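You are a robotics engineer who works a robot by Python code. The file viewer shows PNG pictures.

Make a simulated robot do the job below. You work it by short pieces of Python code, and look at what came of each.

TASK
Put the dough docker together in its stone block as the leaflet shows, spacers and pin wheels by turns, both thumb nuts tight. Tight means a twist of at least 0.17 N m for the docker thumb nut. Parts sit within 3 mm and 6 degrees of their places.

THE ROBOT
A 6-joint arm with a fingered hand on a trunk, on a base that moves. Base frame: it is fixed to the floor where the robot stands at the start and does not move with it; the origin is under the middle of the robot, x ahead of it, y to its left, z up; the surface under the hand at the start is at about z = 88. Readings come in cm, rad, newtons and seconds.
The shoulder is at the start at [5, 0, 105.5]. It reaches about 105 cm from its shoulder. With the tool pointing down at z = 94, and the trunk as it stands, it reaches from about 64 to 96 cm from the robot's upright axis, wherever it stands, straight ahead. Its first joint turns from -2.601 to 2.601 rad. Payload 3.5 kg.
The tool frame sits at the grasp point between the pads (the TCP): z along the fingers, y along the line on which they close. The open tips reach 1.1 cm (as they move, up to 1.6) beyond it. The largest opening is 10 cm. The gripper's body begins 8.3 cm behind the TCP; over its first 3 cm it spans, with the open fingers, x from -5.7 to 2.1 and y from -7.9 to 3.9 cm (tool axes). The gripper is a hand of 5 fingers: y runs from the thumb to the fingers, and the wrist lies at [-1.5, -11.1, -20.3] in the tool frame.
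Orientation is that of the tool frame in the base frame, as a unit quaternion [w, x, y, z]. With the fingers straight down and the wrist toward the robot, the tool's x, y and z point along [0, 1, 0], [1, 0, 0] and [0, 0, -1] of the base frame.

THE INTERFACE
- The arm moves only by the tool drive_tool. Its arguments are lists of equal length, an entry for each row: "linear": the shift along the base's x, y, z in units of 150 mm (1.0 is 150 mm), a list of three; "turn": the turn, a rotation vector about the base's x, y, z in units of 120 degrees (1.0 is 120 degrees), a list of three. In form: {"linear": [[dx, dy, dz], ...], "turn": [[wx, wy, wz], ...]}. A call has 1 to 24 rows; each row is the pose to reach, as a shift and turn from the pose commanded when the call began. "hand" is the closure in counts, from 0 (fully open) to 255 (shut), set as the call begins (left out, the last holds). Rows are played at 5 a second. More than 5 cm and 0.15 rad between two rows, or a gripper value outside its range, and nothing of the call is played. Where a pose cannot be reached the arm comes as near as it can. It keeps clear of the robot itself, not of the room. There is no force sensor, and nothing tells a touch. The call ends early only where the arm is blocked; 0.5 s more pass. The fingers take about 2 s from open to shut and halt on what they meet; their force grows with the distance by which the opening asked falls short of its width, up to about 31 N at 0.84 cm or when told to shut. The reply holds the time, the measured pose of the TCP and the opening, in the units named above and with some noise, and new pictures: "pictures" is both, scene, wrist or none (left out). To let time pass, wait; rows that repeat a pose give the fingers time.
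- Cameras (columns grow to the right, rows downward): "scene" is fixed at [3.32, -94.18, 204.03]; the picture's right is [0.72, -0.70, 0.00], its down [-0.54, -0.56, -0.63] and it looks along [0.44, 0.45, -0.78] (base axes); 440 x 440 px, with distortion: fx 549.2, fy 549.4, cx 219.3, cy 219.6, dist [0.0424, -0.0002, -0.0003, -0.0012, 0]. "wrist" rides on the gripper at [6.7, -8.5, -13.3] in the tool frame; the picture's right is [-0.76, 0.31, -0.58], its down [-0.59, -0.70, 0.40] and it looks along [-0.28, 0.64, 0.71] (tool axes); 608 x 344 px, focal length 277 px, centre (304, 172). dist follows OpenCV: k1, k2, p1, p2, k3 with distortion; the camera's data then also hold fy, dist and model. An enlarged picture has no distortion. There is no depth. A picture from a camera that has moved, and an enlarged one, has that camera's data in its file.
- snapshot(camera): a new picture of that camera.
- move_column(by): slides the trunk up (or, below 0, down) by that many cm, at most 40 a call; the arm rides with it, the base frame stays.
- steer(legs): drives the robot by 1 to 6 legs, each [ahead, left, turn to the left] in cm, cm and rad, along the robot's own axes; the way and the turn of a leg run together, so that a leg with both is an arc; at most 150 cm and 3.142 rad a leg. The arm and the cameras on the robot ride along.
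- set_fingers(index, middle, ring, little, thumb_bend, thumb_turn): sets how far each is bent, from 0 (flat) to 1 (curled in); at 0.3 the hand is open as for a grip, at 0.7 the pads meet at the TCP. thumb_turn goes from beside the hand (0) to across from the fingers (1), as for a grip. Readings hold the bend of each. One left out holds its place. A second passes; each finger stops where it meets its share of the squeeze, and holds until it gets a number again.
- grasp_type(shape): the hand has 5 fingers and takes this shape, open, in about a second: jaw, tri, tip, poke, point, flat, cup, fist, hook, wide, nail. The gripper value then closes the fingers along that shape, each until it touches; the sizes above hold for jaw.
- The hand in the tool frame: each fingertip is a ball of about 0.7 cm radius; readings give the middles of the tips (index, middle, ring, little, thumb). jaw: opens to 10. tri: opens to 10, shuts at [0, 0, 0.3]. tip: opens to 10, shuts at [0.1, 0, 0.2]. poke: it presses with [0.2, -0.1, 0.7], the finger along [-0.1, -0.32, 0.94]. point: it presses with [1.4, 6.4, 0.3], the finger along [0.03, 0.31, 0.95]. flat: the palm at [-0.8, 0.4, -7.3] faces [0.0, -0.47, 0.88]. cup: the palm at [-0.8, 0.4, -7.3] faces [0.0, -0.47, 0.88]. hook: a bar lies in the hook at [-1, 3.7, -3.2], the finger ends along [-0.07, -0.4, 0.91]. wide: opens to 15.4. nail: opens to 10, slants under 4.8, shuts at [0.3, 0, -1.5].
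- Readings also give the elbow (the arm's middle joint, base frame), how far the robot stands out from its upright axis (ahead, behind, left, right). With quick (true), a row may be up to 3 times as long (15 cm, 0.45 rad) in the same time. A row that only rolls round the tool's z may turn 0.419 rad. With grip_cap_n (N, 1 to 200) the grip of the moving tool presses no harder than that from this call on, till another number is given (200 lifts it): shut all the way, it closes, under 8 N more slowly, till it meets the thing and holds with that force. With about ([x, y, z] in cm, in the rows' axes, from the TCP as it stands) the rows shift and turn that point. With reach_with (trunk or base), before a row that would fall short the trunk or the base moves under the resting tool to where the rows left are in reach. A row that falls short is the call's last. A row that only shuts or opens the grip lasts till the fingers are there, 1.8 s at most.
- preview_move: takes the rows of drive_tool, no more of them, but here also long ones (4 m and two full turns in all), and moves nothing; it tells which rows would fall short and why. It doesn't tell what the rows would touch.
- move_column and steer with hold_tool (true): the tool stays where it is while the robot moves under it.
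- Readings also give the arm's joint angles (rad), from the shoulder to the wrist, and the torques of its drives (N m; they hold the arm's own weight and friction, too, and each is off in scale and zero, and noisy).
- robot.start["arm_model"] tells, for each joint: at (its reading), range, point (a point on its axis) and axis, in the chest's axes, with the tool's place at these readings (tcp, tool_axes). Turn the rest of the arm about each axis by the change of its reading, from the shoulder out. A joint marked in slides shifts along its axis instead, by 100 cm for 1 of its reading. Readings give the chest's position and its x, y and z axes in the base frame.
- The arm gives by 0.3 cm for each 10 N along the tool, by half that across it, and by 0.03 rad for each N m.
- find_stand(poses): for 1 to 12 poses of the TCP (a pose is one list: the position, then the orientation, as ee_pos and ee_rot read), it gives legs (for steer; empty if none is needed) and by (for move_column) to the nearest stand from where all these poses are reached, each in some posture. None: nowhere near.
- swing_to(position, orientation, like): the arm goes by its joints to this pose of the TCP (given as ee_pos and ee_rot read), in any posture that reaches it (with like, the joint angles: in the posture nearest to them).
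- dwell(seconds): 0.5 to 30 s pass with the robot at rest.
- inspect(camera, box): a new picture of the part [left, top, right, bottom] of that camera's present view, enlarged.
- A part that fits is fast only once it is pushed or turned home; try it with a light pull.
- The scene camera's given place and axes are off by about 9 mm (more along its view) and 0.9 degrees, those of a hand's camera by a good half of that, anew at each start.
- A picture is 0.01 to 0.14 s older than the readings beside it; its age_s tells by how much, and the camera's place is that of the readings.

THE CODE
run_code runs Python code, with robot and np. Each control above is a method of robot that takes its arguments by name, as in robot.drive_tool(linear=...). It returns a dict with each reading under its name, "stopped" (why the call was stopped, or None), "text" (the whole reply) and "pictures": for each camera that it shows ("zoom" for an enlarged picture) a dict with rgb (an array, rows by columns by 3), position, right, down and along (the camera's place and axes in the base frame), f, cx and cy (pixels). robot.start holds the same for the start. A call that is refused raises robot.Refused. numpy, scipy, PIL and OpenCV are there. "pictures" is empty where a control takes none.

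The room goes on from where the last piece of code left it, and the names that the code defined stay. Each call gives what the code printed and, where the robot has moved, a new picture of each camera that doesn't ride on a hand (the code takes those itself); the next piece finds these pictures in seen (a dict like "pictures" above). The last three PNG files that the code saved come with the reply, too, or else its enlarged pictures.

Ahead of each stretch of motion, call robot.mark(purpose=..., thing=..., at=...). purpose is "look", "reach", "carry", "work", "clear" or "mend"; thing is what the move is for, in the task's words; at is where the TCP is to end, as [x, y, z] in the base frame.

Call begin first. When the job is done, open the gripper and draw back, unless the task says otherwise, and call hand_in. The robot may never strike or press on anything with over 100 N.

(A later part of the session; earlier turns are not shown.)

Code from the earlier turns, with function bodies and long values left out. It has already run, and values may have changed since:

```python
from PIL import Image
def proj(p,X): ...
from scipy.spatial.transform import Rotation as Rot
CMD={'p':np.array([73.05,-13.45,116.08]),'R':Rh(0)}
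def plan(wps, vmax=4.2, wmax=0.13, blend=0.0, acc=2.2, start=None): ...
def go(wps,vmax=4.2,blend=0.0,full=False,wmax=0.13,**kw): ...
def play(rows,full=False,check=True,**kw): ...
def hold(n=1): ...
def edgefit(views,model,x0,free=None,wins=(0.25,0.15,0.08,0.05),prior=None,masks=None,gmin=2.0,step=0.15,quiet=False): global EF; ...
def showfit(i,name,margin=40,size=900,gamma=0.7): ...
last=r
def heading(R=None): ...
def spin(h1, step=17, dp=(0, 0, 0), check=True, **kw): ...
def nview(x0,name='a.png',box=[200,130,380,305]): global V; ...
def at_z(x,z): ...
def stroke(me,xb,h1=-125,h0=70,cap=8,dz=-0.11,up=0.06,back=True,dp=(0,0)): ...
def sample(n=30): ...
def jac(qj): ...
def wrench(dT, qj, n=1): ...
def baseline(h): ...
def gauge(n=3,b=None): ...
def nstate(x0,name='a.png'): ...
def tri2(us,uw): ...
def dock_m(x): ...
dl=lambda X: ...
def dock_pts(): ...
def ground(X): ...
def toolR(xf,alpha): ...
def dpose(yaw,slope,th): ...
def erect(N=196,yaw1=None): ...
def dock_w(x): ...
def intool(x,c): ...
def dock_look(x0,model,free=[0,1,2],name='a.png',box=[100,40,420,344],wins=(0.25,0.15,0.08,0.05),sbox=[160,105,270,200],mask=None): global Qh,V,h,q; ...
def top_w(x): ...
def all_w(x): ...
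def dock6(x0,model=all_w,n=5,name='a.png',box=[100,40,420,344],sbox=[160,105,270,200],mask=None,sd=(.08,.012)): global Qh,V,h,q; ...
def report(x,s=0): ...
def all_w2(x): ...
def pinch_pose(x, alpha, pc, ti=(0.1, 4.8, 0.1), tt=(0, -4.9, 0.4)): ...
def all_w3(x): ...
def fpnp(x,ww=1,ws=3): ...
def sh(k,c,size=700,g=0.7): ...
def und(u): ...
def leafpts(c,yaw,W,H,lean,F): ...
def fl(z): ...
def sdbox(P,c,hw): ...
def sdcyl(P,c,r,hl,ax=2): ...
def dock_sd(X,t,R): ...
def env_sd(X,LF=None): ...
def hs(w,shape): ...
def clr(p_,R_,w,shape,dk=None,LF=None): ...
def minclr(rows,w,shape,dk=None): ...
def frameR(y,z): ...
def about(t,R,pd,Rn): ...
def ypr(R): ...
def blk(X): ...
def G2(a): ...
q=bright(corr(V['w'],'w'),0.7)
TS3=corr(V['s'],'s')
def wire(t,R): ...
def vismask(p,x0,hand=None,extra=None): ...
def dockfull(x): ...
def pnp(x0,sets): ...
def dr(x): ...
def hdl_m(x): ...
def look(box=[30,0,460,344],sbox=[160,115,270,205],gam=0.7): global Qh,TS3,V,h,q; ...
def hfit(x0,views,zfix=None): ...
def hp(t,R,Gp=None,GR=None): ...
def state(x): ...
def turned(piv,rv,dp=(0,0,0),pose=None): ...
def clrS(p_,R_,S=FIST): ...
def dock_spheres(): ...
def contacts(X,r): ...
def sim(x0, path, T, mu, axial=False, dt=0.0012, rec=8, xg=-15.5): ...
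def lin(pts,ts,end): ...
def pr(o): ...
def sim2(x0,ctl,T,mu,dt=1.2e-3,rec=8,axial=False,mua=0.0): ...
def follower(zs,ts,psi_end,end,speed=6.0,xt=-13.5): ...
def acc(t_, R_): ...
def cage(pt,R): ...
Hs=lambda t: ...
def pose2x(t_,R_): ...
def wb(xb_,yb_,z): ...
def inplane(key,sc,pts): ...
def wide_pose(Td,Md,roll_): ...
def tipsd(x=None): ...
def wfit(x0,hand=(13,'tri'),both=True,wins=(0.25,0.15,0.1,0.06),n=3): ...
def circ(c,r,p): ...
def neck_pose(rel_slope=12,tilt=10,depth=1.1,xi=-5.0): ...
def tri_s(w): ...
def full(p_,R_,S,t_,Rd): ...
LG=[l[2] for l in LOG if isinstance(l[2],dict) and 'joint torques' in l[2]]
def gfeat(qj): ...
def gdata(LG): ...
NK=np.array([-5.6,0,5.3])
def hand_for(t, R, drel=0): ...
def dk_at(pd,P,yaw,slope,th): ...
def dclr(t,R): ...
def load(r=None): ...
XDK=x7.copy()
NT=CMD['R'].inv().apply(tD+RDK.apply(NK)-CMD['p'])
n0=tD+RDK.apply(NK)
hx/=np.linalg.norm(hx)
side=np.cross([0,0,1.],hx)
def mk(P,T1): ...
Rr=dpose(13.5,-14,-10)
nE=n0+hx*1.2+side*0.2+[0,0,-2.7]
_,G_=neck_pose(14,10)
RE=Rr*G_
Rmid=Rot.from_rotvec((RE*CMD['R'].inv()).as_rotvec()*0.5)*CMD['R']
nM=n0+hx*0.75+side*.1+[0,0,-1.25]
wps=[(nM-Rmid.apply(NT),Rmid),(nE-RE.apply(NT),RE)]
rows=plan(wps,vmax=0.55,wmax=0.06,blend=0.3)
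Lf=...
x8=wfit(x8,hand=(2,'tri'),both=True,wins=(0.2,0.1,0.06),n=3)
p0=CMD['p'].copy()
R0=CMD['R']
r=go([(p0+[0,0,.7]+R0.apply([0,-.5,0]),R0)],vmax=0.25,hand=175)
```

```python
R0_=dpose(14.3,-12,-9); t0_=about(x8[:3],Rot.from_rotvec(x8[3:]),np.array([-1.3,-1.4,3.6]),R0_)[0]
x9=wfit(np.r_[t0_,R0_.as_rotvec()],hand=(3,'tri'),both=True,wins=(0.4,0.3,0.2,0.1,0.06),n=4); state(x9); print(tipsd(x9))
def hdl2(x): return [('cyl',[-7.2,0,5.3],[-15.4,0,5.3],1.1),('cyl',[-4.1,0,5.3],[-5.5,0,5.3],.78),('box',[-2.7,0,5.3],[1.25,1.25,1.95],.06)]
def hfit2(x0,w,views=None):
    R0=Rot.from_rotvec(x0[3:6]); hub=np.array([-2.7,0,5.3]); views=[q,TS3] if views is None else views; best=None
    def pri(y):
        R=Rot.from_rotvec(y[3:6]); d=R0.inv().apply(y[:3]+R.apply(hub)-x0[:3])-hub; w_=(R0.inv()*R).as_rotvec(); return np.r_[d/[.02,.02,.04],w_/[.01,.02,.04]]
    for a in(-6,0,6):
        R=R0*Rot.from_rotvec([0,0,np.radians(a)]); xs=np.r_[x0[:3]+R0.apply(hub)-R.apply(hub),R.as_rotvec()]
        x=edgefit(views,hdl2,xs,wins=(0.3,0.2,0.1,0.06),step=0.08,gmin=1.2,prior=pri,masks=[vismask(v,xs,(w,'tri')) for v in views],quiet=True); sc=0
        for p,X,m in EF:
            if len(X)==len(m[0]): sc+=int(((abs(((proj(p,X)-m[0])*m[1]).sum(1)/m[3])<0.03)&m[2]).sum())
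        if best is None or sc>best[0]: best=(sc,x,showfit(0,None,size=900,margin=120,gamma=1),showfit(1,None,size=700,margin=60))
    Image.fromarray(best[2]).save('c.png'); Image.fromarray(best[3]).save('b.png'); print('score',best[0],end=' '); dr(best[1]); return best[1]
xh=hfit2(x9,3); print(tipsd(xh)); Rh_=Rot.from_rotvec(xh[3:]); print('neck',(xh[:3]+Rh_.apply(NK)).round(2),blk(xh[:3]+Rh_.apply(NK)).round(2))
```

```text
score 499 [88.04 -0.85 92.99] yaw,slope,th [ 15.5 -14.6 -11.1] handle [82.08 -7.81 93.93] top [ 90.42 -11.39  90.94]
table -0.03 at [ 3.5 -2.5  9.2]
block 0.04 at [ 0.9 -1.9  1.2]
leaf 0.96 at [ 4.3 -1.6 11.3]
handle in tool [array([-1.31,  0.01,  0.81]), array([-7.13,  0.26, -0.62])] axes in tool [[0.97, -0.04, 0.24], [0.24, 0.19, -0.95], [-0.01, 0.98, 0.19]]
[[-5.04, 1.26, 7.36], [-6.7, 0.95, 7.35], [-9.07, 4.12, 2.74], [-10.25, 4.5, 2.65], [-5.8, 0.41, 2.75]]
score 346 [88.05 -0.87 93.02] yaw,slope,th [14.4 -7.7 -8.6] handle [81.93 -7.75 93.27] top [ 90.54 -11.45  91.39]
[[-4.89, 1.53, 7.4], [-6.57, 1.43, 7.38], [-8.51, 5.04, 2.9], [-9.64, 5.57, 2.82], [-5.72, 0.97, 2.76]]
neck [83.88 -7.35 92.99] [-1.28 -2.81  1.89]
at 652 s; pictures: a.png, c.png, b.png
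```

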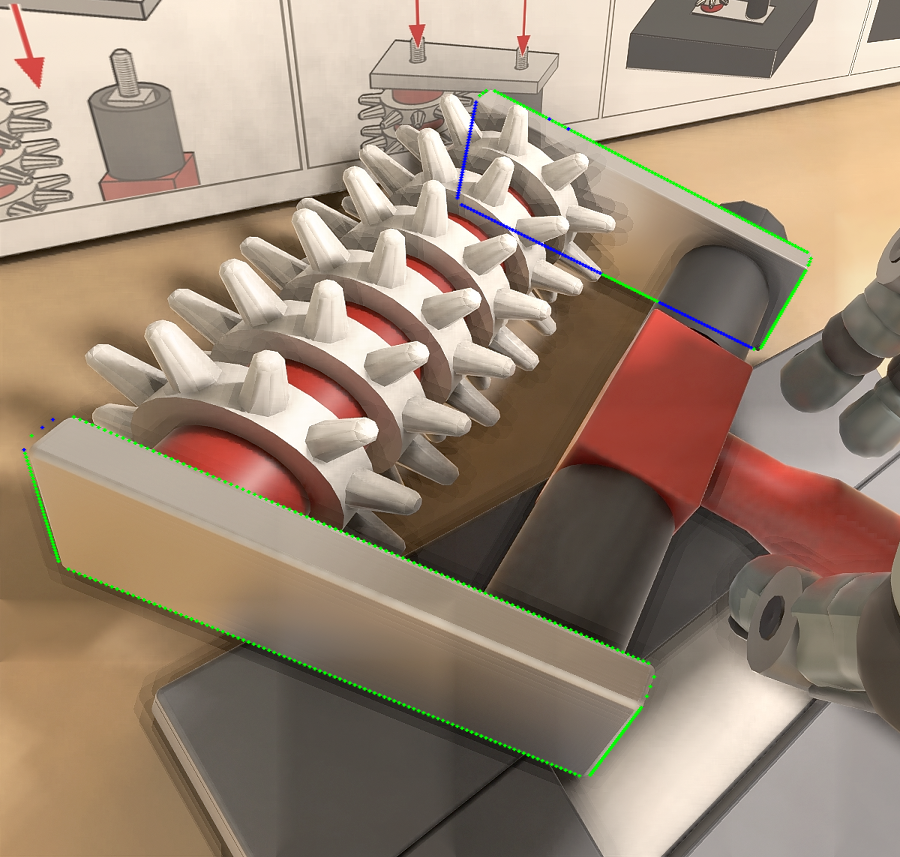

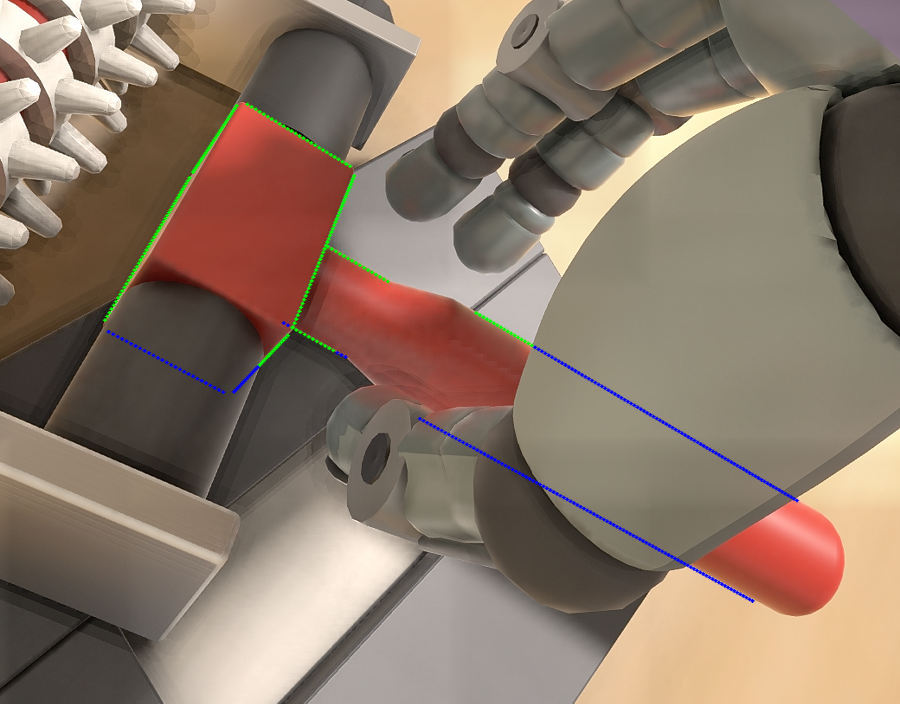

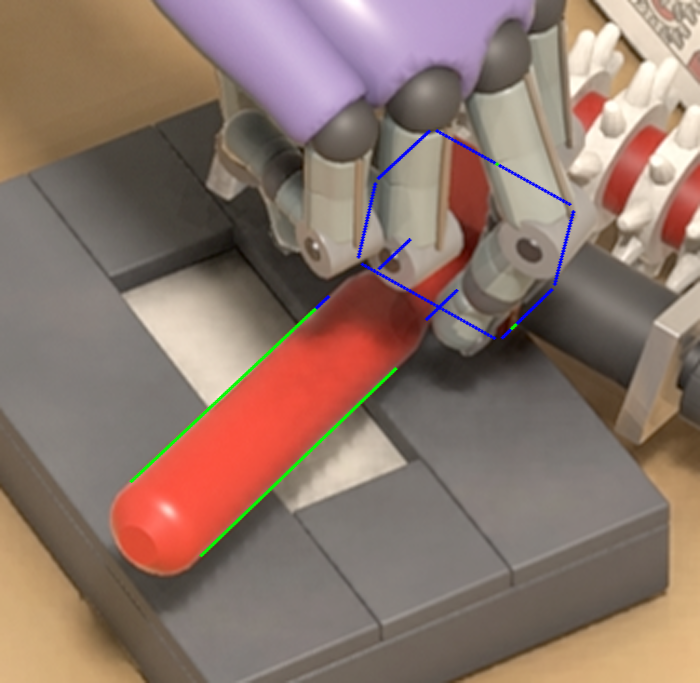

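```python
for l in LG:
    if l['gripper_width']<2.6: print(l['clock'],l['shape'],l['gripper_width'],l['bend'],[l['fingertips'][k] for k in(0,1,2,4)])
```

```text
450.2 tri 1.7 [0.64, 0.64, 0.97, 1.0, 0.61, 1.0] [[0.8, 1.38, 0.38], [-0.93, 1.38, 0.38], [-2.26, -1.97, -4.73], [-0.05, -1.96, 0.26]]
453.2 tri 1.65 [0.64, 0.64, 1.0, 1.0, 0.62, 1.0] [[0.89, 1.36, 0.42], [-0.93, 1.38, 0.38], [-2.32, -1.89, -5.46], [-0.01, -1.8, 0.28]]
459.1 tri 1.86 [0.62, 0.64, 0.97, 1.0, 0.61, 1.0] [[0.94, 1.62, 0.44], [-0.92, 1.48, 0.34], [-2.33, -1.83, -4.71], [-0.02, -1.78, 0.21]]
462.2 tri 1.71 [0.63, 0.64, 1.0, 1.0, 0.62, 1.0] [[0.89, 1.42, 0.32], [-0.93, 1.47, 0.33], [-2.31, -1.85, -5.51], [0.02, -1.74, 0.2]]
467.8 tri 1.81 [0.63, 0.64, 0.95, 0.97, 0.62, 1.0] [[0.83, 1.53, 0.37], [-0.94, 1.46, 0.41], [-2.26, -1.69, -4.19], [-0.01, -1.76, 0.34]]
470.8 tri 1.81 [0.65, 0.64, 1.0, 1.0, 0.63, 1.0] [[0.82, 1.43, 0.44], [-0.94, 1.47, 0.31], [-2.34, -1.91, -5.47], [-0.09, -1.84, 0.36]]
477.0 tri 1.84 [0.63, 0.63, 0.99, 1.0, 0.62, 1.0] [[0.92, 1.53, 0.43], [-0.91, 1.49, 0.39], [-2.32, -2.0, -5.11], [-0.08, -1.66, 0.28]]
480.7 tri 1.74 [0.65, 0.64, 1.0, 1.0, 0.64, 1.0] [[0.88, 1.56, 0.35], [-0.9, 1.48, 0.43], [-2.25, -1.87, -5.58], [-0.08, -1.66, 0.28]]
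486.7 tri 1.9 [0.63, 0.63, 0.95, 0.98, 0.61, 1.0] [[0.86, 1.63, 0.38], [-0.84, 1.47, 0.37], [-2.38, -1.7, -4.33], [-0.02, -1.74, 0.34]]
489.7 tri 1.69 [0.64, 0.64, 1.0, 1.0, 0.61, 1.0] [[0.85, 1.4, 0.41], [-0.95, 1.38, 0.46], [-2.31, -2.0, -5.51], [-0.16, -1.84, 0.31]]
495.2 tri 2.03 [0.64, 0.64, 0.95, 0.97, 0.61, 1.0] [[0.83, 1.46, 0.39], [-0.91, 1.47, 0.43], [-2.28, -1.71, -4.35], [0.01, -1.81, 0.21]]
498.3 tri 1.75 [0.64, 0.64, 1.0, 1.0, 0.61, 1.0] [[0.94, 1.44, 0.29], [-0.91, 1.47, 0.43], [-2.32, -1.93, -5.5], [0.01, -1.81, 0.21]]
504.1 tri 1.9 [0.64, 0.64, 0.97, 1.0, 0.62, 1.0] [[0.95, 1.43, 0.4], [-0.91, 1.37, 0.44], [-2.37, -1.83, -4.76], [-0.06, -1.67, 0.22]]
507.2 tri 1.81 [0.68, 0.63, 1.0, 1.0, 0.63, 0.99] [[0.83, 1.01, 0.27], [-0.86, 1.6, 0.37], [-2.31, -2.05, -5.49], [0.45, -1.38, 0.23]]
512.7 tri 1.74 [0.66, 0.66, 0.97, 1.0, 0.61, 1.0] [[1.01, 1.35, 0.29], [-0.91, 1.25, 0.26], [-2.29, -1.87, -4.71], [0.03, -1.79, 0.22]]
513.6 tri 1.67 [0.65, 0.66, 1.0, 1.0, 0.65, 1.0] [[0.87, 1.3, 0.37], [-1.01, 1.28, 0.31], [-2.27, -1.88, -5.58], [-0.2, -1.65, 0.24]]
515.6 tri 1.3 [0.64, 0.67, 1.0, 1.0, 0.65, 1.0] [[0.52, 1.45, 0.34], [-0.89, 1.15, 0.23], [-2.27, -1.88, -5.58], [-0.45, -1.72, 0.15]]
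518.0 tri 1.36 [0.63, 0.68, 1.0, 1.0, 0.65, 1.0] [[0.6, 1.48, 0.4], [-1.01, 1.2, 0.19], [-2.27, -1.88, -5.58], [-0.13, -1.7, 0.3]]
520.3 tri 1.25 [0.61, 0.71, 1.0, 1.0, 0.65, 1.0] [[0.6, 1.7, 0.42], [-0.9, 0.6, 0.13], [-2.27, -1.88, -5.58], [-0.03, -1.39, 0.07]]
539.4 tip 0.0 [0.77, 0.95, 0.98, 0.99, 0.72, 1.0] [[0.41, -0.68, -0.4], [-0.94, -1.28, -4.06], [-2.27, -1.83, -4.77], [-0.52, 0.5, -0.18]]
549.5 tip 0.75 [0.67, 0.92, 0.94, 0.96, 0.67, 1.0] [[0.14, 1.07, 0.31], [-0.91, -1.14, -3.57], [-2.26, -1.71, -4.2], [0.01, -1.12, 0.22]]
554.8 jaw 1.8 [0.66, 0.65, 0.64, 0.68, 0.63, 1.0] [[0.44, 1.44, 0.31], [-1.01, 1.32, 0.36], [-2.8, 1.54, 0.08], [0.03, -1.66, 0.23]]
556.4 jaw 0.33 [0.71, 0.74, 0.71, 0.7, 0.74, 1.0] [[0.71, 0.58, 0.18], [-1.08, -0.18, -0.13], [-2.67, 0.65, -0.2], [0.17, 0.05, -0.41]]
560.2 jaw 0.0 [0.74, 0.74, 0.71, 0.71, 0.7, 1.0] [[0.5, -0.24, -0.11], [-1.04, -0.5, 0.19], [-2.8, 0.61, -0.17], [-0.25, 1.06, -0.32]]
563.2 fingers 0.05 [0.75, 0.75, 0.87, 0.75, 0.7, 1.0] [[0.62, -0.27, -0.22], [-1.06, -0.63, 0.2], [-2.24, -2.22, -2.37], [-0.09, 0.93, -0.27]]
564.4 fingers 0.05 [0.75, 0.75, 0.97, 0.75, 0.7, 1.0] [[0.62, -0.27, -0.22], [-1.06, -0.63, 0.2], [-2.32, -2.49, -4.39], [-0.09, 0.93, -0.27]]
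567.0 fingers 0.88 [0.82, 0.88, 1.0, 0.75, 0.81, 1.0] [[0.49, -0.84, -1.3], [-1.02, -1.79, -2.18], [-2.24, -2.29, -5.05], [0.1, 1.42, -0.48]]
569.6 fingers 2.03 [0.9, 0.96, 1.0, 0.88, 0.87, 1.0] [[0.53, -1.4, -2.76], [-1.12, -1.8, -3.79], [-2.28, -2.48, -5.25], [0.32, 2.08, -2.43]]
571.2 fingers 2.44 [0.95, 1.0, 1.0, 0.98, 0.88, 1.0] [[0.62, -1.56, -3.67], [-0.98, -1.87, -4.42], [-2.44, -2.18, -5.04], [0.34, 2.24, -2.53]]
639.7 tri 1.17 [0.66, 0.67, 0.96, 0.98, 0.65, 1.0] [[0.91, 1.2, 0.28], [-0.82, 1.23, 0.26], [-2.33, -1.8, -4.45], [-0.05, -1.21, 0.17]]
640.7 tri 1.12 [0.66, 0.67, 1.0, 1.0, 0.66, 1.0] [[0.91, 1.2, 0.28], [-0.82, 1.23, 0.26], [-2.34, -1.84, -5.29], [0.11, -1.33, 0.33]]
642.0 tri 0.71 [0.69, 0.7, 1.0, 1.0, 0.67, 1.0] [[0.75, 0.78, 0.22], [-0.93, 0.81, 0.2], [-2.32, -1.85, -5.6], [0.15, -0.67, 0.12]]
643.4 tri 0.18 [0.7, 0.7, 0.99, 1.0, 0.7, 1.0] [[0.81, 0.72, 0.18], [-0.89, 0.76, 0.32], [-2.32, -1.93, -5.04], [0.02, -0.79, 0.24]]
645.5 tri 0.3 [0.69, 0.7, 0.99, 1.0, 0.69, 1.0] [[0.81, 0.87, 0.17], [-0.89, 0.76, 0.32], [-2.32, -1.93, -5.04], [-0.02, -1.11, 0.31]]
at 652 s; pictures: none, as the robot has not moved
```

```python
XDK=x9.copy(); RDK=Rot.from_rotvec(x9[3:]); XH=xh.copy()
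Gp,GR=neck_pose(1,8.6,1.12,-4.9); Gp=Gp+[0,0,.15]
pG,RG=hp(xh[:3],Rh_,Gp,GR); print(pG.round(2),RG.apply([0,0,1]).round(3),(pG+RG.apply(np.array(last['fingertips'])[[0,1,4]])).round(2))
rows=plan([(pG+RG.apply([0,0,-1.0]),RG),(pG,RG)],vmax=0.5,wmax=0.08,blend=0.2); print(len(rows),[full(p_,R_,tri_s(3.0),xh[:3],Rh_) for p_,R_ in rows[-1:]])
robot.mark(purpose='mend',thing='docker (grip its handle neck)',at=pG.round(1).tolist())
r=play(rows); print(r['fingertips'],load()); look(); print(tipsd(xh))
```

```text
[83.65 -7.51 92.21] [-0.11 -0.03 -0.99] [[84.99 -9.43 91.64]
 [83.38 -9.84 91.94]
 [82.98 -5.14 92.01]]
5 [{'table': 3.06, 'block': 0.01, 'leaf': 9.83, 'base': 1.14, 'top': 1.54, 'slv': 0.36, 'hub': 0.37, 'whl': 4.21, 'hdl': 0.71, 'nut': 2.55, 'stud': 7.19}]
t 653.7 pos [83.71, -7.52, 92.29] err [ 0.06 -0.01  0.08] rot(deg) [-0.45  0.76 -0.73] w 3.17 stopped None
[[0.9, 2.3, 0.35], [-0.8, 2.19, 0.37], [-2.31, -1.64, -4.1], [-3.37, -1.61, -4.76], [0.01, -2.4, 0.37]] {1: (-1.74, 0.732), 4: (0.33, -0.111), 5: (-0.09, 0.0), 6: (-0.02, 0.005)}
[[0.9, 2.3, 0.35], [-0.8, 2.19, 0.37], [-2.31, -1.64, -4.1], [-3.37, -1.61, -4.76], [0.01, -2.4, 0.37]]
[[-4.84, -0.68, 7.87], [-6.54, -0.73, 7.74], [-8.01, 3.1, 3.26], [-9.07, 3.75, 3.17], [-5.67, -1.42, 3.21]]
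at 654 s; pictures: scene, a.png, b.png
```

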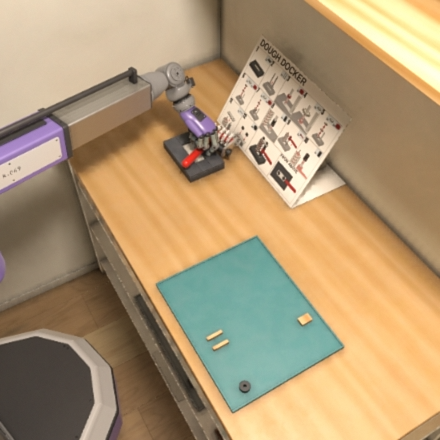

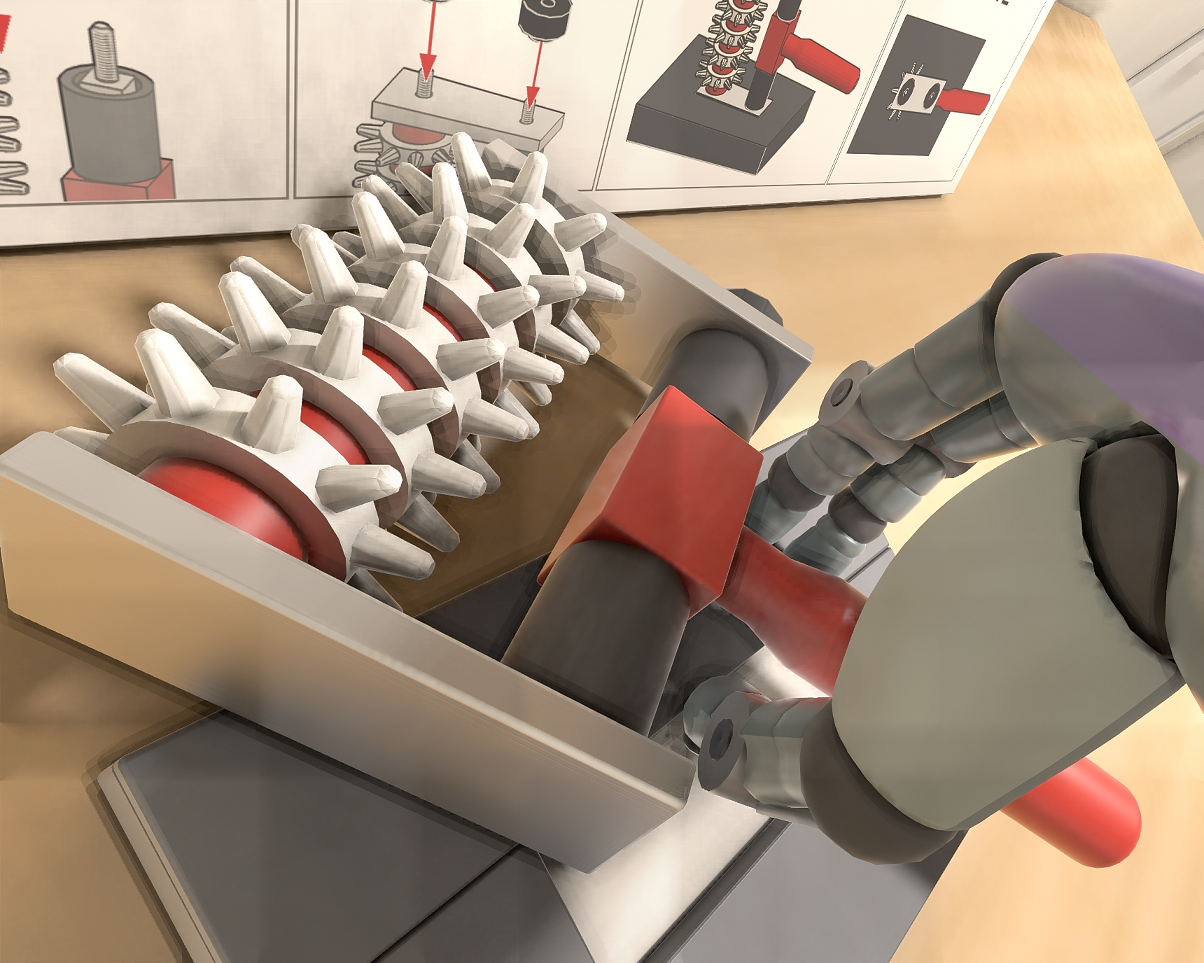

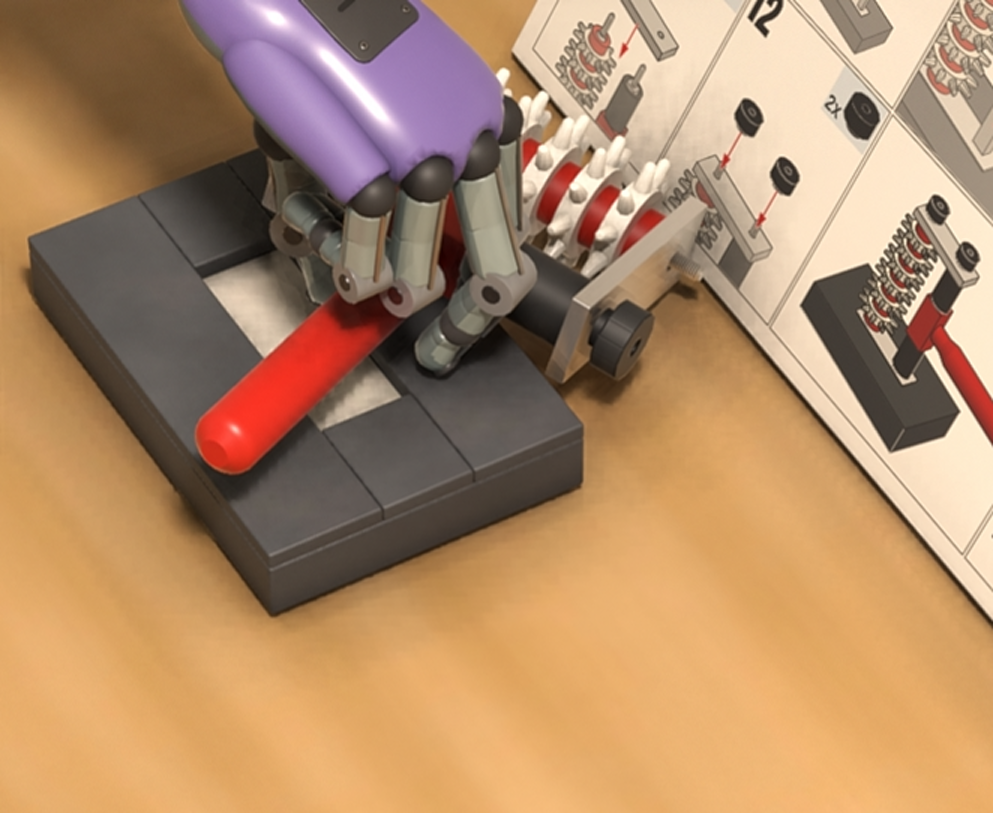

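```python
p0=CMD['p']+[0,0,0.04]
r=play([(p0,CMD['R'])]*5,hand=255,grip_cap_n=22)
print(r['fingertips'],r['bend'],load()); look()
```

```text
t 655.2 pos [83.64, -7.57, 92.14] err [-0.01 -0.06 -0.11] rot(deg) [-0.44  0.77 -0.49] w 1.25 stopped None
[[0.92, 1.04, 0.31], [-0.82, 1.08, 0.39], [-2.31, -1.64, -4.1], [-3.37, -1.61, -4.76], [-0.12, -1.61, 0.32]] [0.68, 0.67, 0.94, 0.96, 0.65, 1.0] {1: (0.29, 0.73), 4: (-0.04, -0.111), 5: (0.21, 0.0), 6: (0.0, 0.005)}
[[0.92, 1.04, 0.31], [-0.82, 1.08, 0.39], [-2.31, -1.64, -4.1], [-3.37, -1.61, -4.76], [-0.12, -1.61, 0.32]]
at 655 s; pictures: scene, a.png, b.png
```

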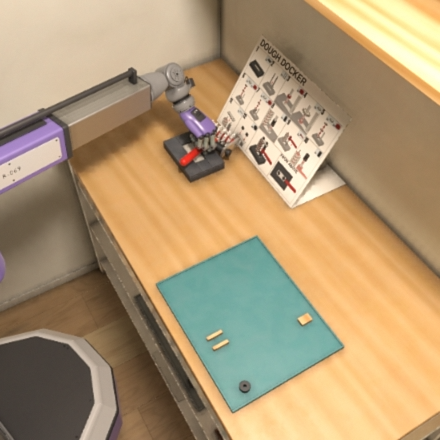

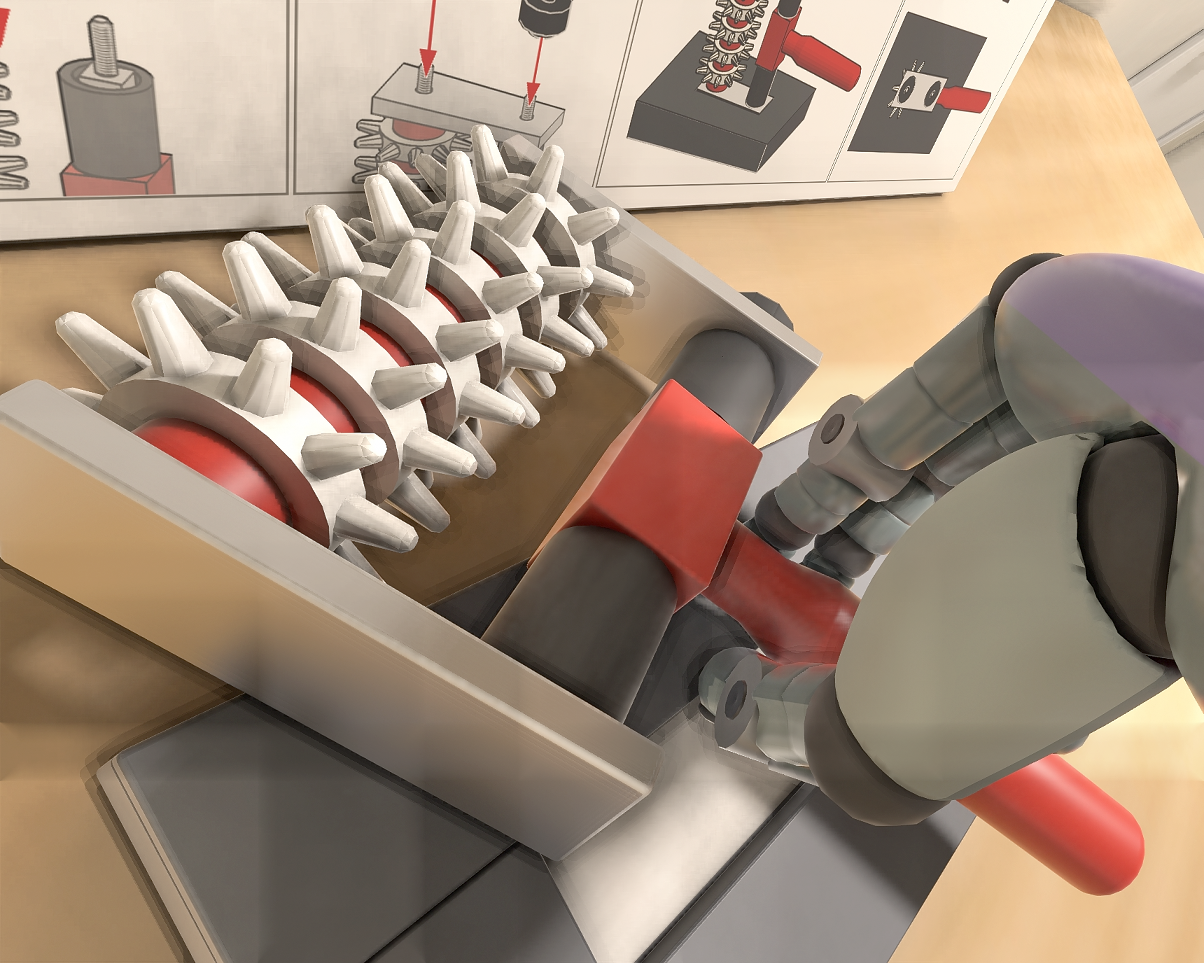

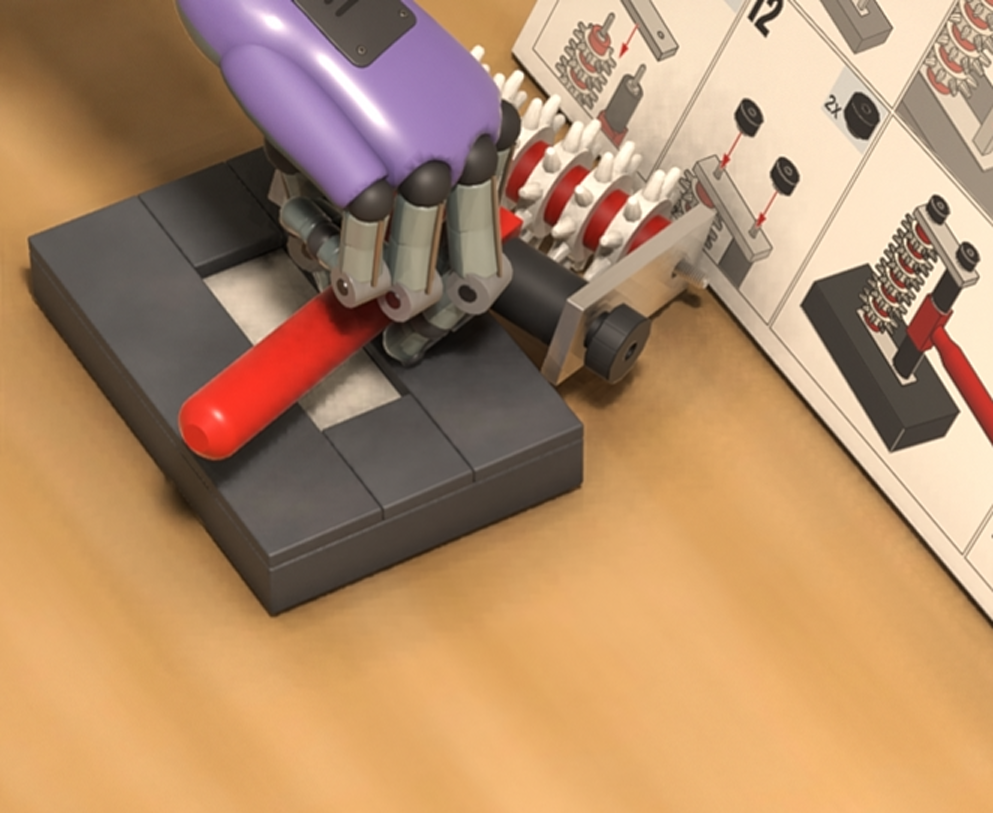

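```python
r=play(hold(6),hand=255,grip_cap_n=22)
print(r['fingertips'],r['bend'],load()); look()
```

```text
t 657.4 pos [83.65, -7.6, 92.15] err [ 0.   -0.09 -0.1 ] rot(deg) [-0.42  0.65 -0.5 ] w 0.95 stopped None
[[0.77, 0.88, 0.21], [-1.07, 0.41, 0.2], [-2.31, -1.92, -5.6], [-3.25, -1.68, -6.19], [-0.13, -0.87, 0.06]] [0.7, 0.71, 1.0, 1.0, 0.67, 1.0] {1: (1.57, 0.729), 4: (-0.09, -0.111), 5: (-0.25, 0.0), 6: (0.04, 0.005)}
[[0.77, 0.88, 0.21], [-1.07, 0.41, 0.2], [-2.31, -1.92, -5.6], [-3.25, -1.68, -6.19], [-0.13, -0.87, 0.06]]
at 657 s; pictures: scene, a.png, b.png
```

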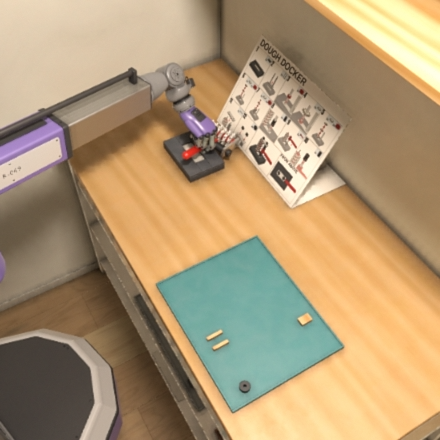

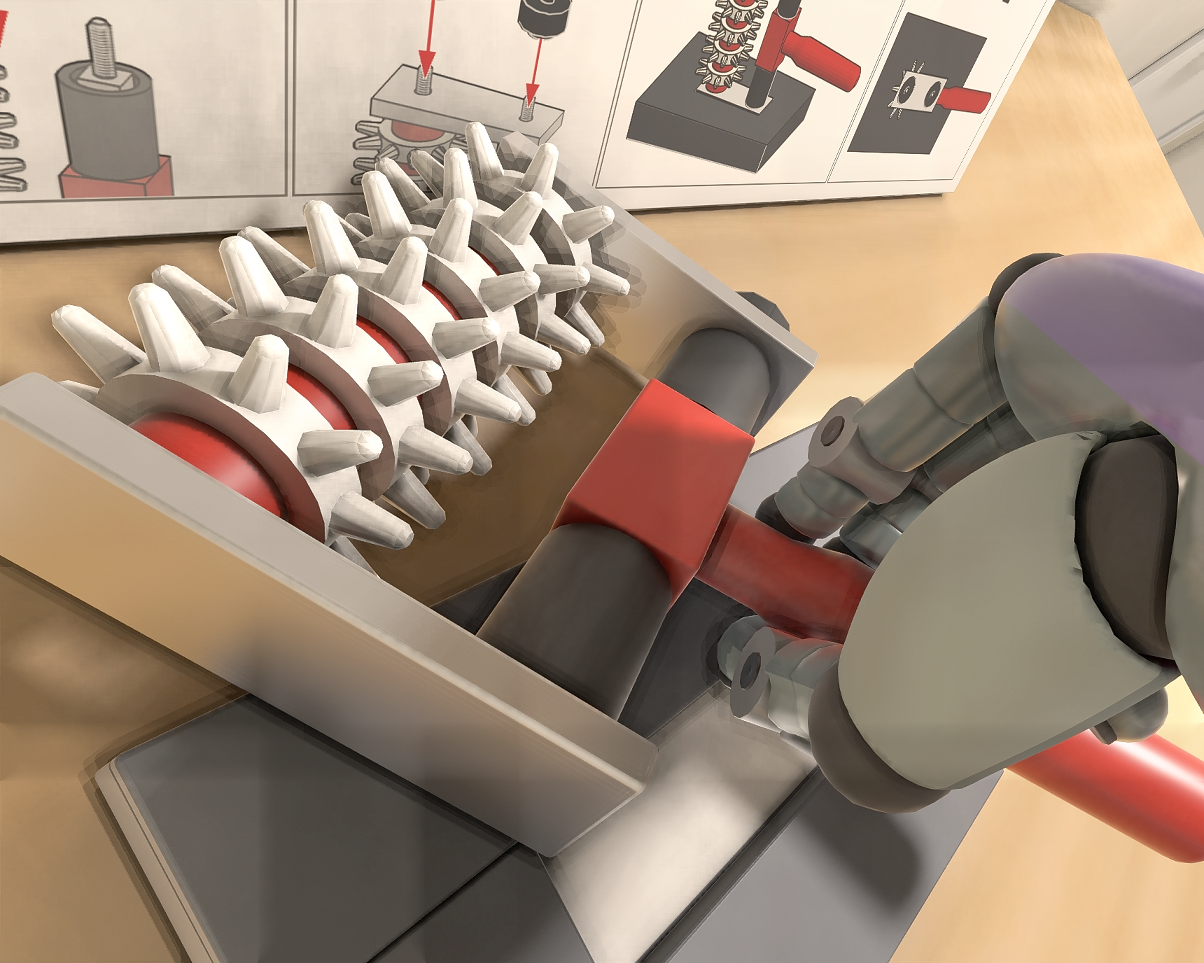

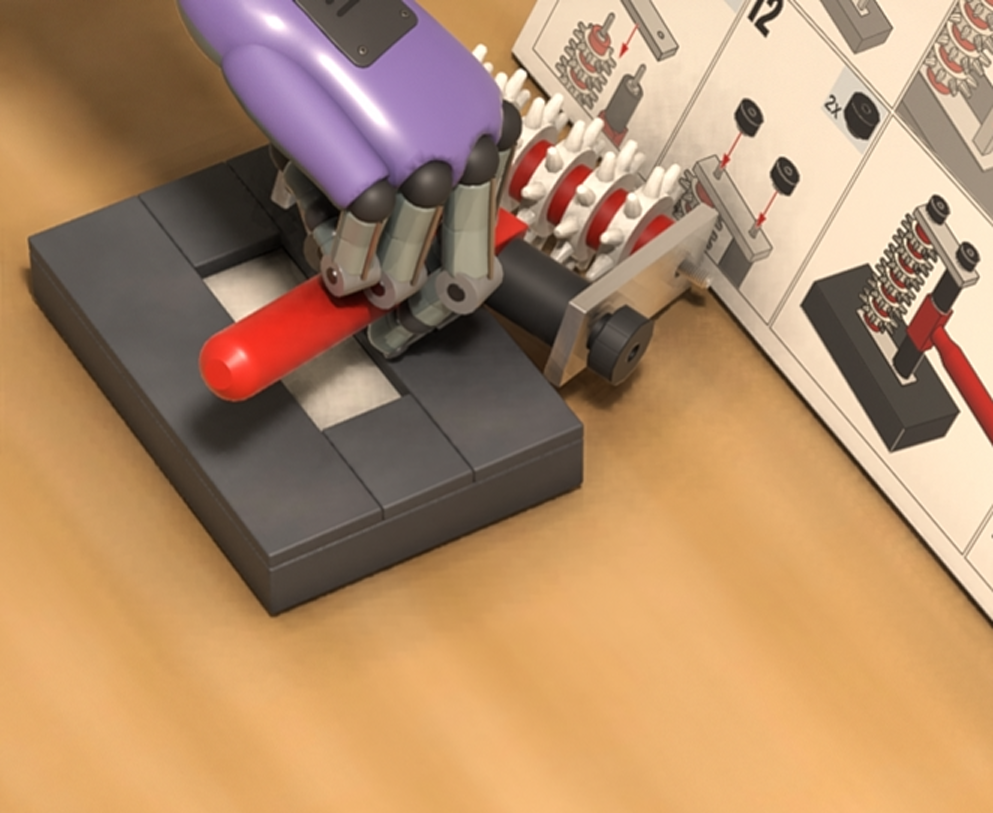

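```python
xa=wfit(x9,hand=(1,'tri'),both=True,wins=(0.5,0.3,0.2,0.1,0.06),n=4); state(xa); print(tipsd(xa))
xh=hfit2(xa,1); print(tipsd(xh)); state(xh)
```

```text
score 471 [88.78 -1.01 92.85] yaw,slope,th [ 11.5 -14.3 -10.1] handle [82.36 -7.54 93.84] top [ 90.47 -11.72  90.97]
table -0.02 at [ 3.5 -2.5  9.2]
block 0.12 at [ 0.4 -1.6  0. ]
leaf 0.68 at [ 4.3 -1.6 11.3]
handle in tool [array([-0.86, -0.24, -1.43]), array([-6.81, -0.49, -2.16])] axes in tool [[0.99, 0.04, 0.12], [0.11, 0.19, -0.98], [-0.06, 0.98, 0.18]]
[[-5.14, -1.21, 6.6], [-6.99, -1.49, 6.26], [-9.01, 3.58, 2.98], [-10.01, 4.1, 3.16], [-6.13, -1.49, 4.92]]
score 289 [88.57 -1.   92.42] yaw,slope,th [ 13.  -19.3  -8.9] handle [82.47 -7.67 94.17] top [ 90.46 -11.72  90.81]
[[-5.02, -1.38, 6.49], [-6.83, -1.82, 6.11], [-9.27, 3.15, 2.96], [-10.31, 3.57, 3.15], [-5.96, -1.7, 4.78]]
table -0.46 at [ 3.5 -2.5  9.2]
block -0.31 at [ 0.4 -1.6  0. ]
leaf 0.84 at [ 5.3 -0.5  9.2]
handle in tool [array([-0.83, -0.1 , -1.72]), array([-6.7 , -0.18, -2.95])] axes in tool [[0.98, 0.01, 0.21], [0.2, 0.16, -0.97], [-0.05, 0.99, 0.16]]
at 657 s; pictures: a.png, c.png, b.png
```

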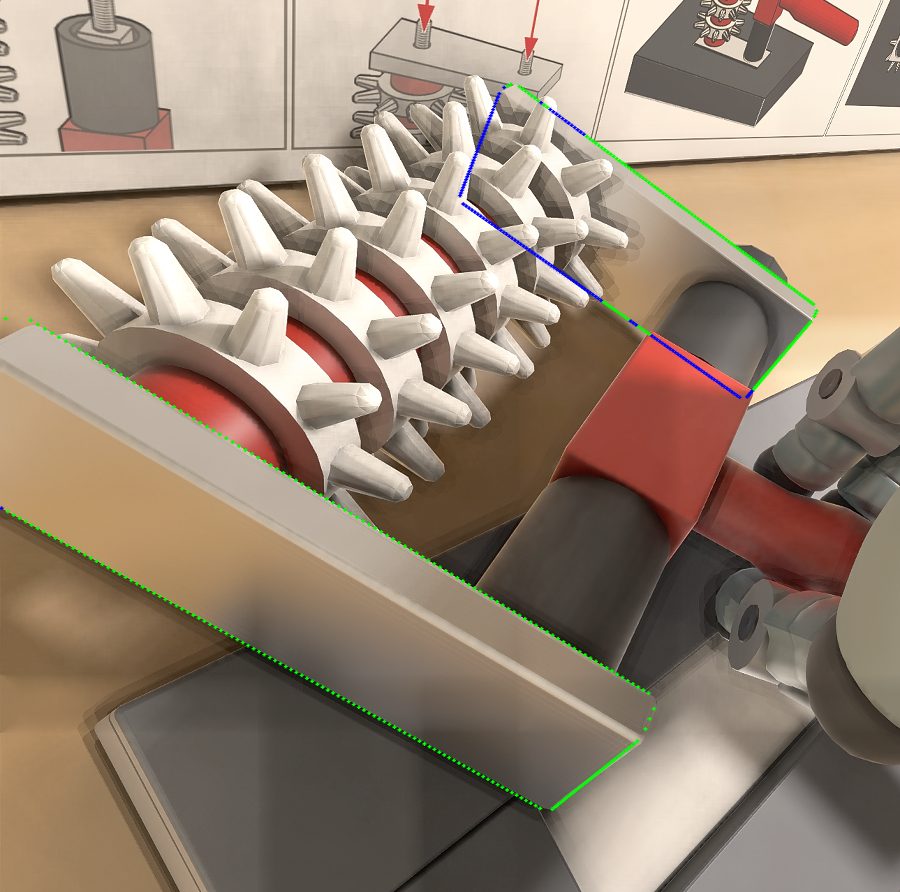

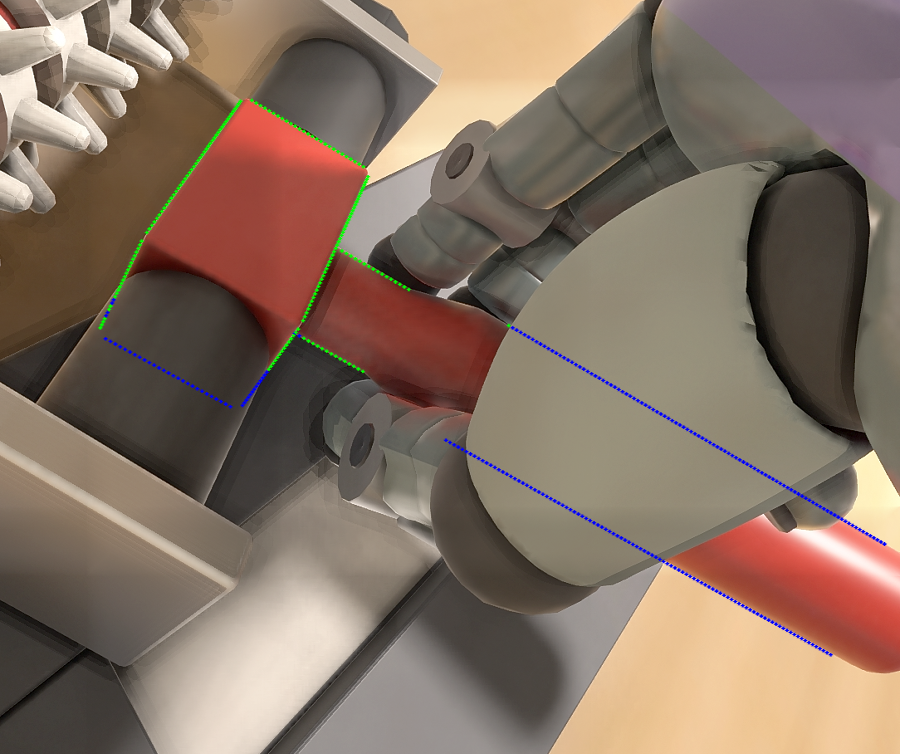

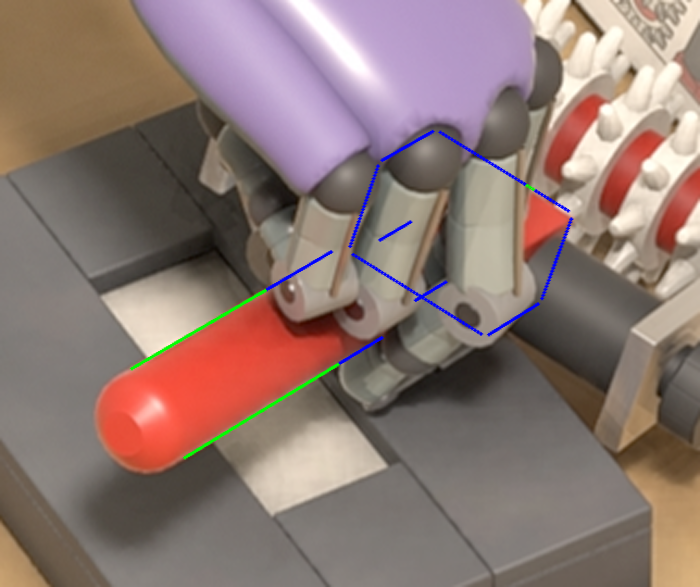

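```python
XDK=xa.copy(); RDK=Rot.from_rotvec(xa[3:]); hx=RDK.apply([-1,0,0])*[1,1,0]; hx/=np.linalg.norm(hx)
p1=CMD['p']+[0,0,3.5]-hx*0.4
robot.mark(purpose='mend',thing='docker (lift it by the handle)',at=p1.round(1).tolist())
r=go([(p1,CMD['R'])],vmax=0.5); print(r['fingertips'],r['bend'],load()); look()
```

```text
t 659.5 pos [84.03, -7.5, 95.78] err [-0.01 -0.07  0.03] rot(deg) [-0.37  1.12 -0.5 ] w 0.03 stopped None
[[0.95, 0.86, 0.28], [-0.98, -0.94, -0.35], [-2.34, -1.97, -5.8], [-3.21, -1.69, -6.37], [0.29, 0.28, -0.27]] [0.68, 0.78, 1.0, 1.0, 0.75, 1.0] {1: (2.13, 0.736), 4: (-0.66, -0.112), 5: (0.05, 0.003), 6: (0.26, 0.005)}
[[0.95, 0.86, 0.28], [-0.98, -0.94, -0.35], [-2.34, -1.97, -5.8], [-3.21, -1.69, -6.37], [0.29, 0.28, -0.27]]
at 662 s; pictures: scene, a.png, b.png
```

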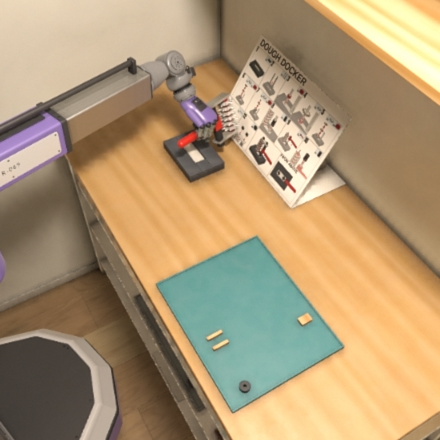

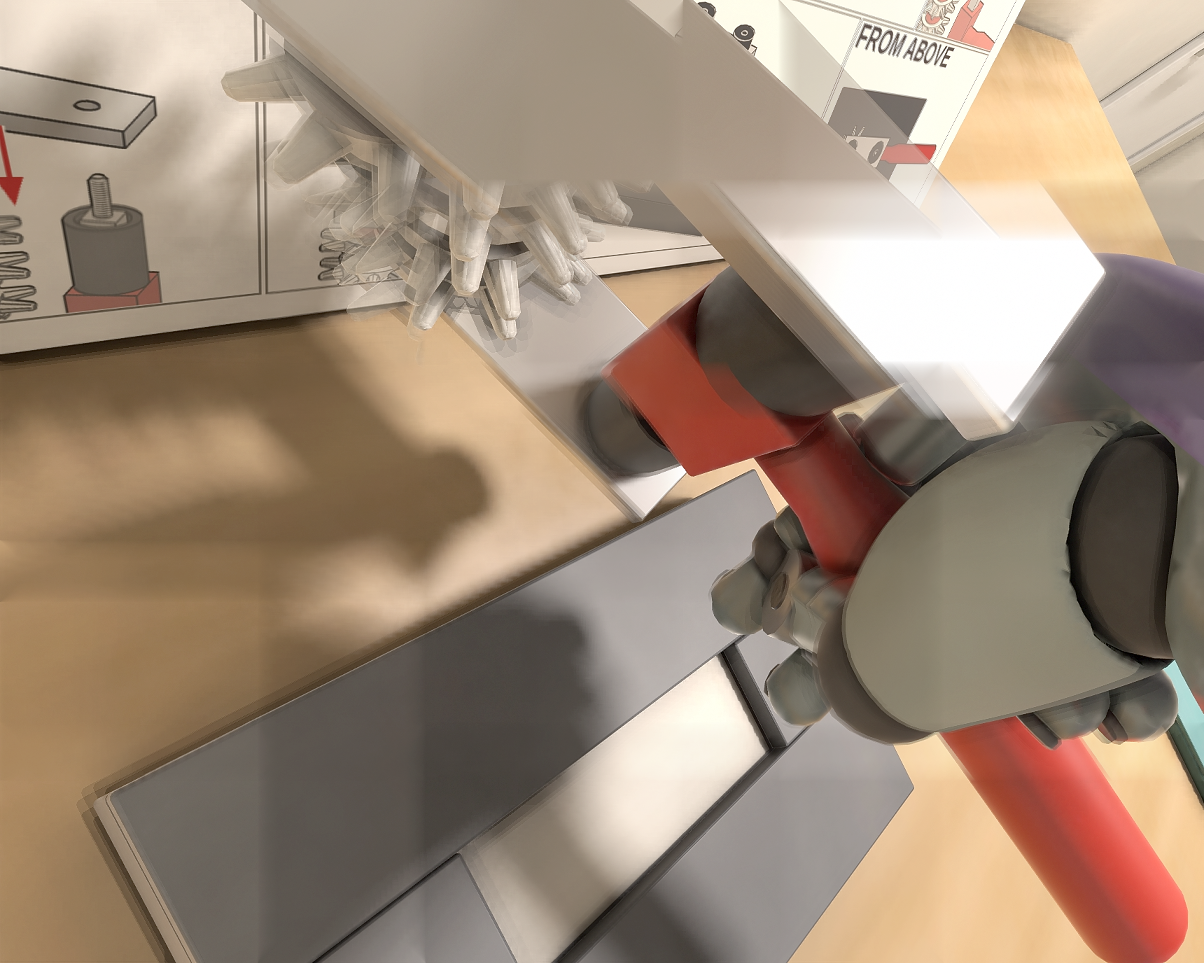

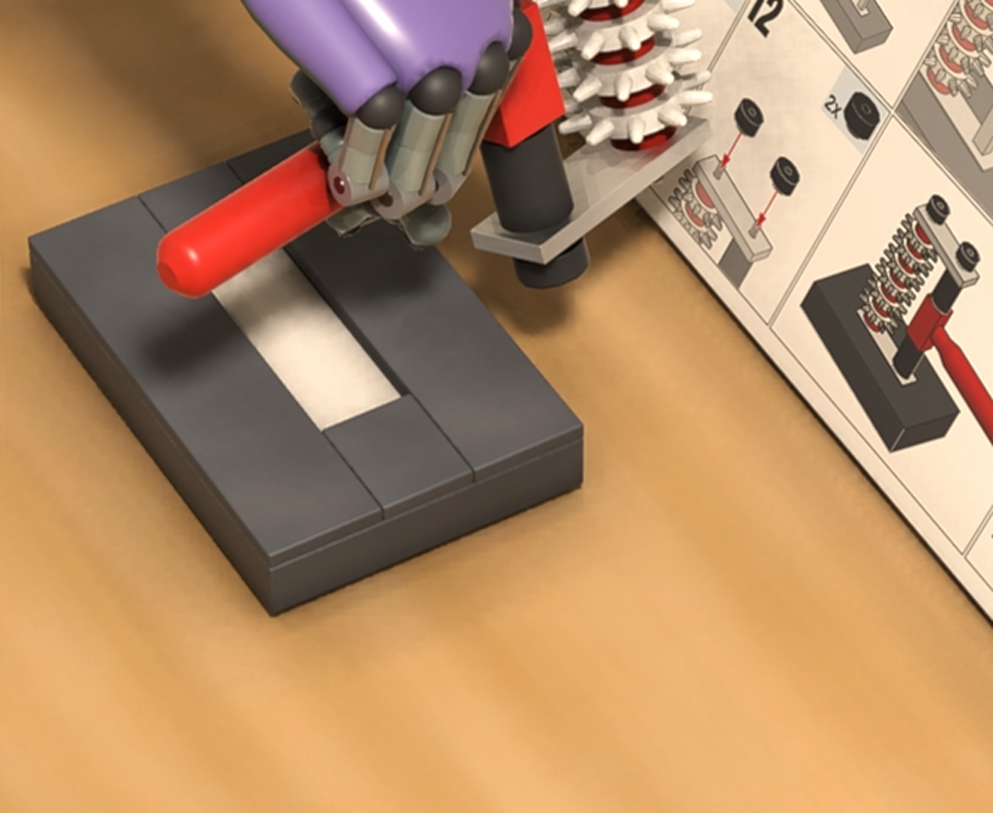

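```python
look(sbox=[160,85,270,195]); print({k:v for k,v in robot.snapshot(camera='wrist').items() if k not in('pictures','text')})
```

```text
[[0.95, 0.86, 0.28], [-0.98, -0.94, -0.35], [-2.34, -1.97, -5.8], [-3.21, -1.69, -6.37], [0.29, 0.28, -0.27]]
{'stopped': None, 'taken': ''}
at 662 s; pictures: a.png, b.png
```

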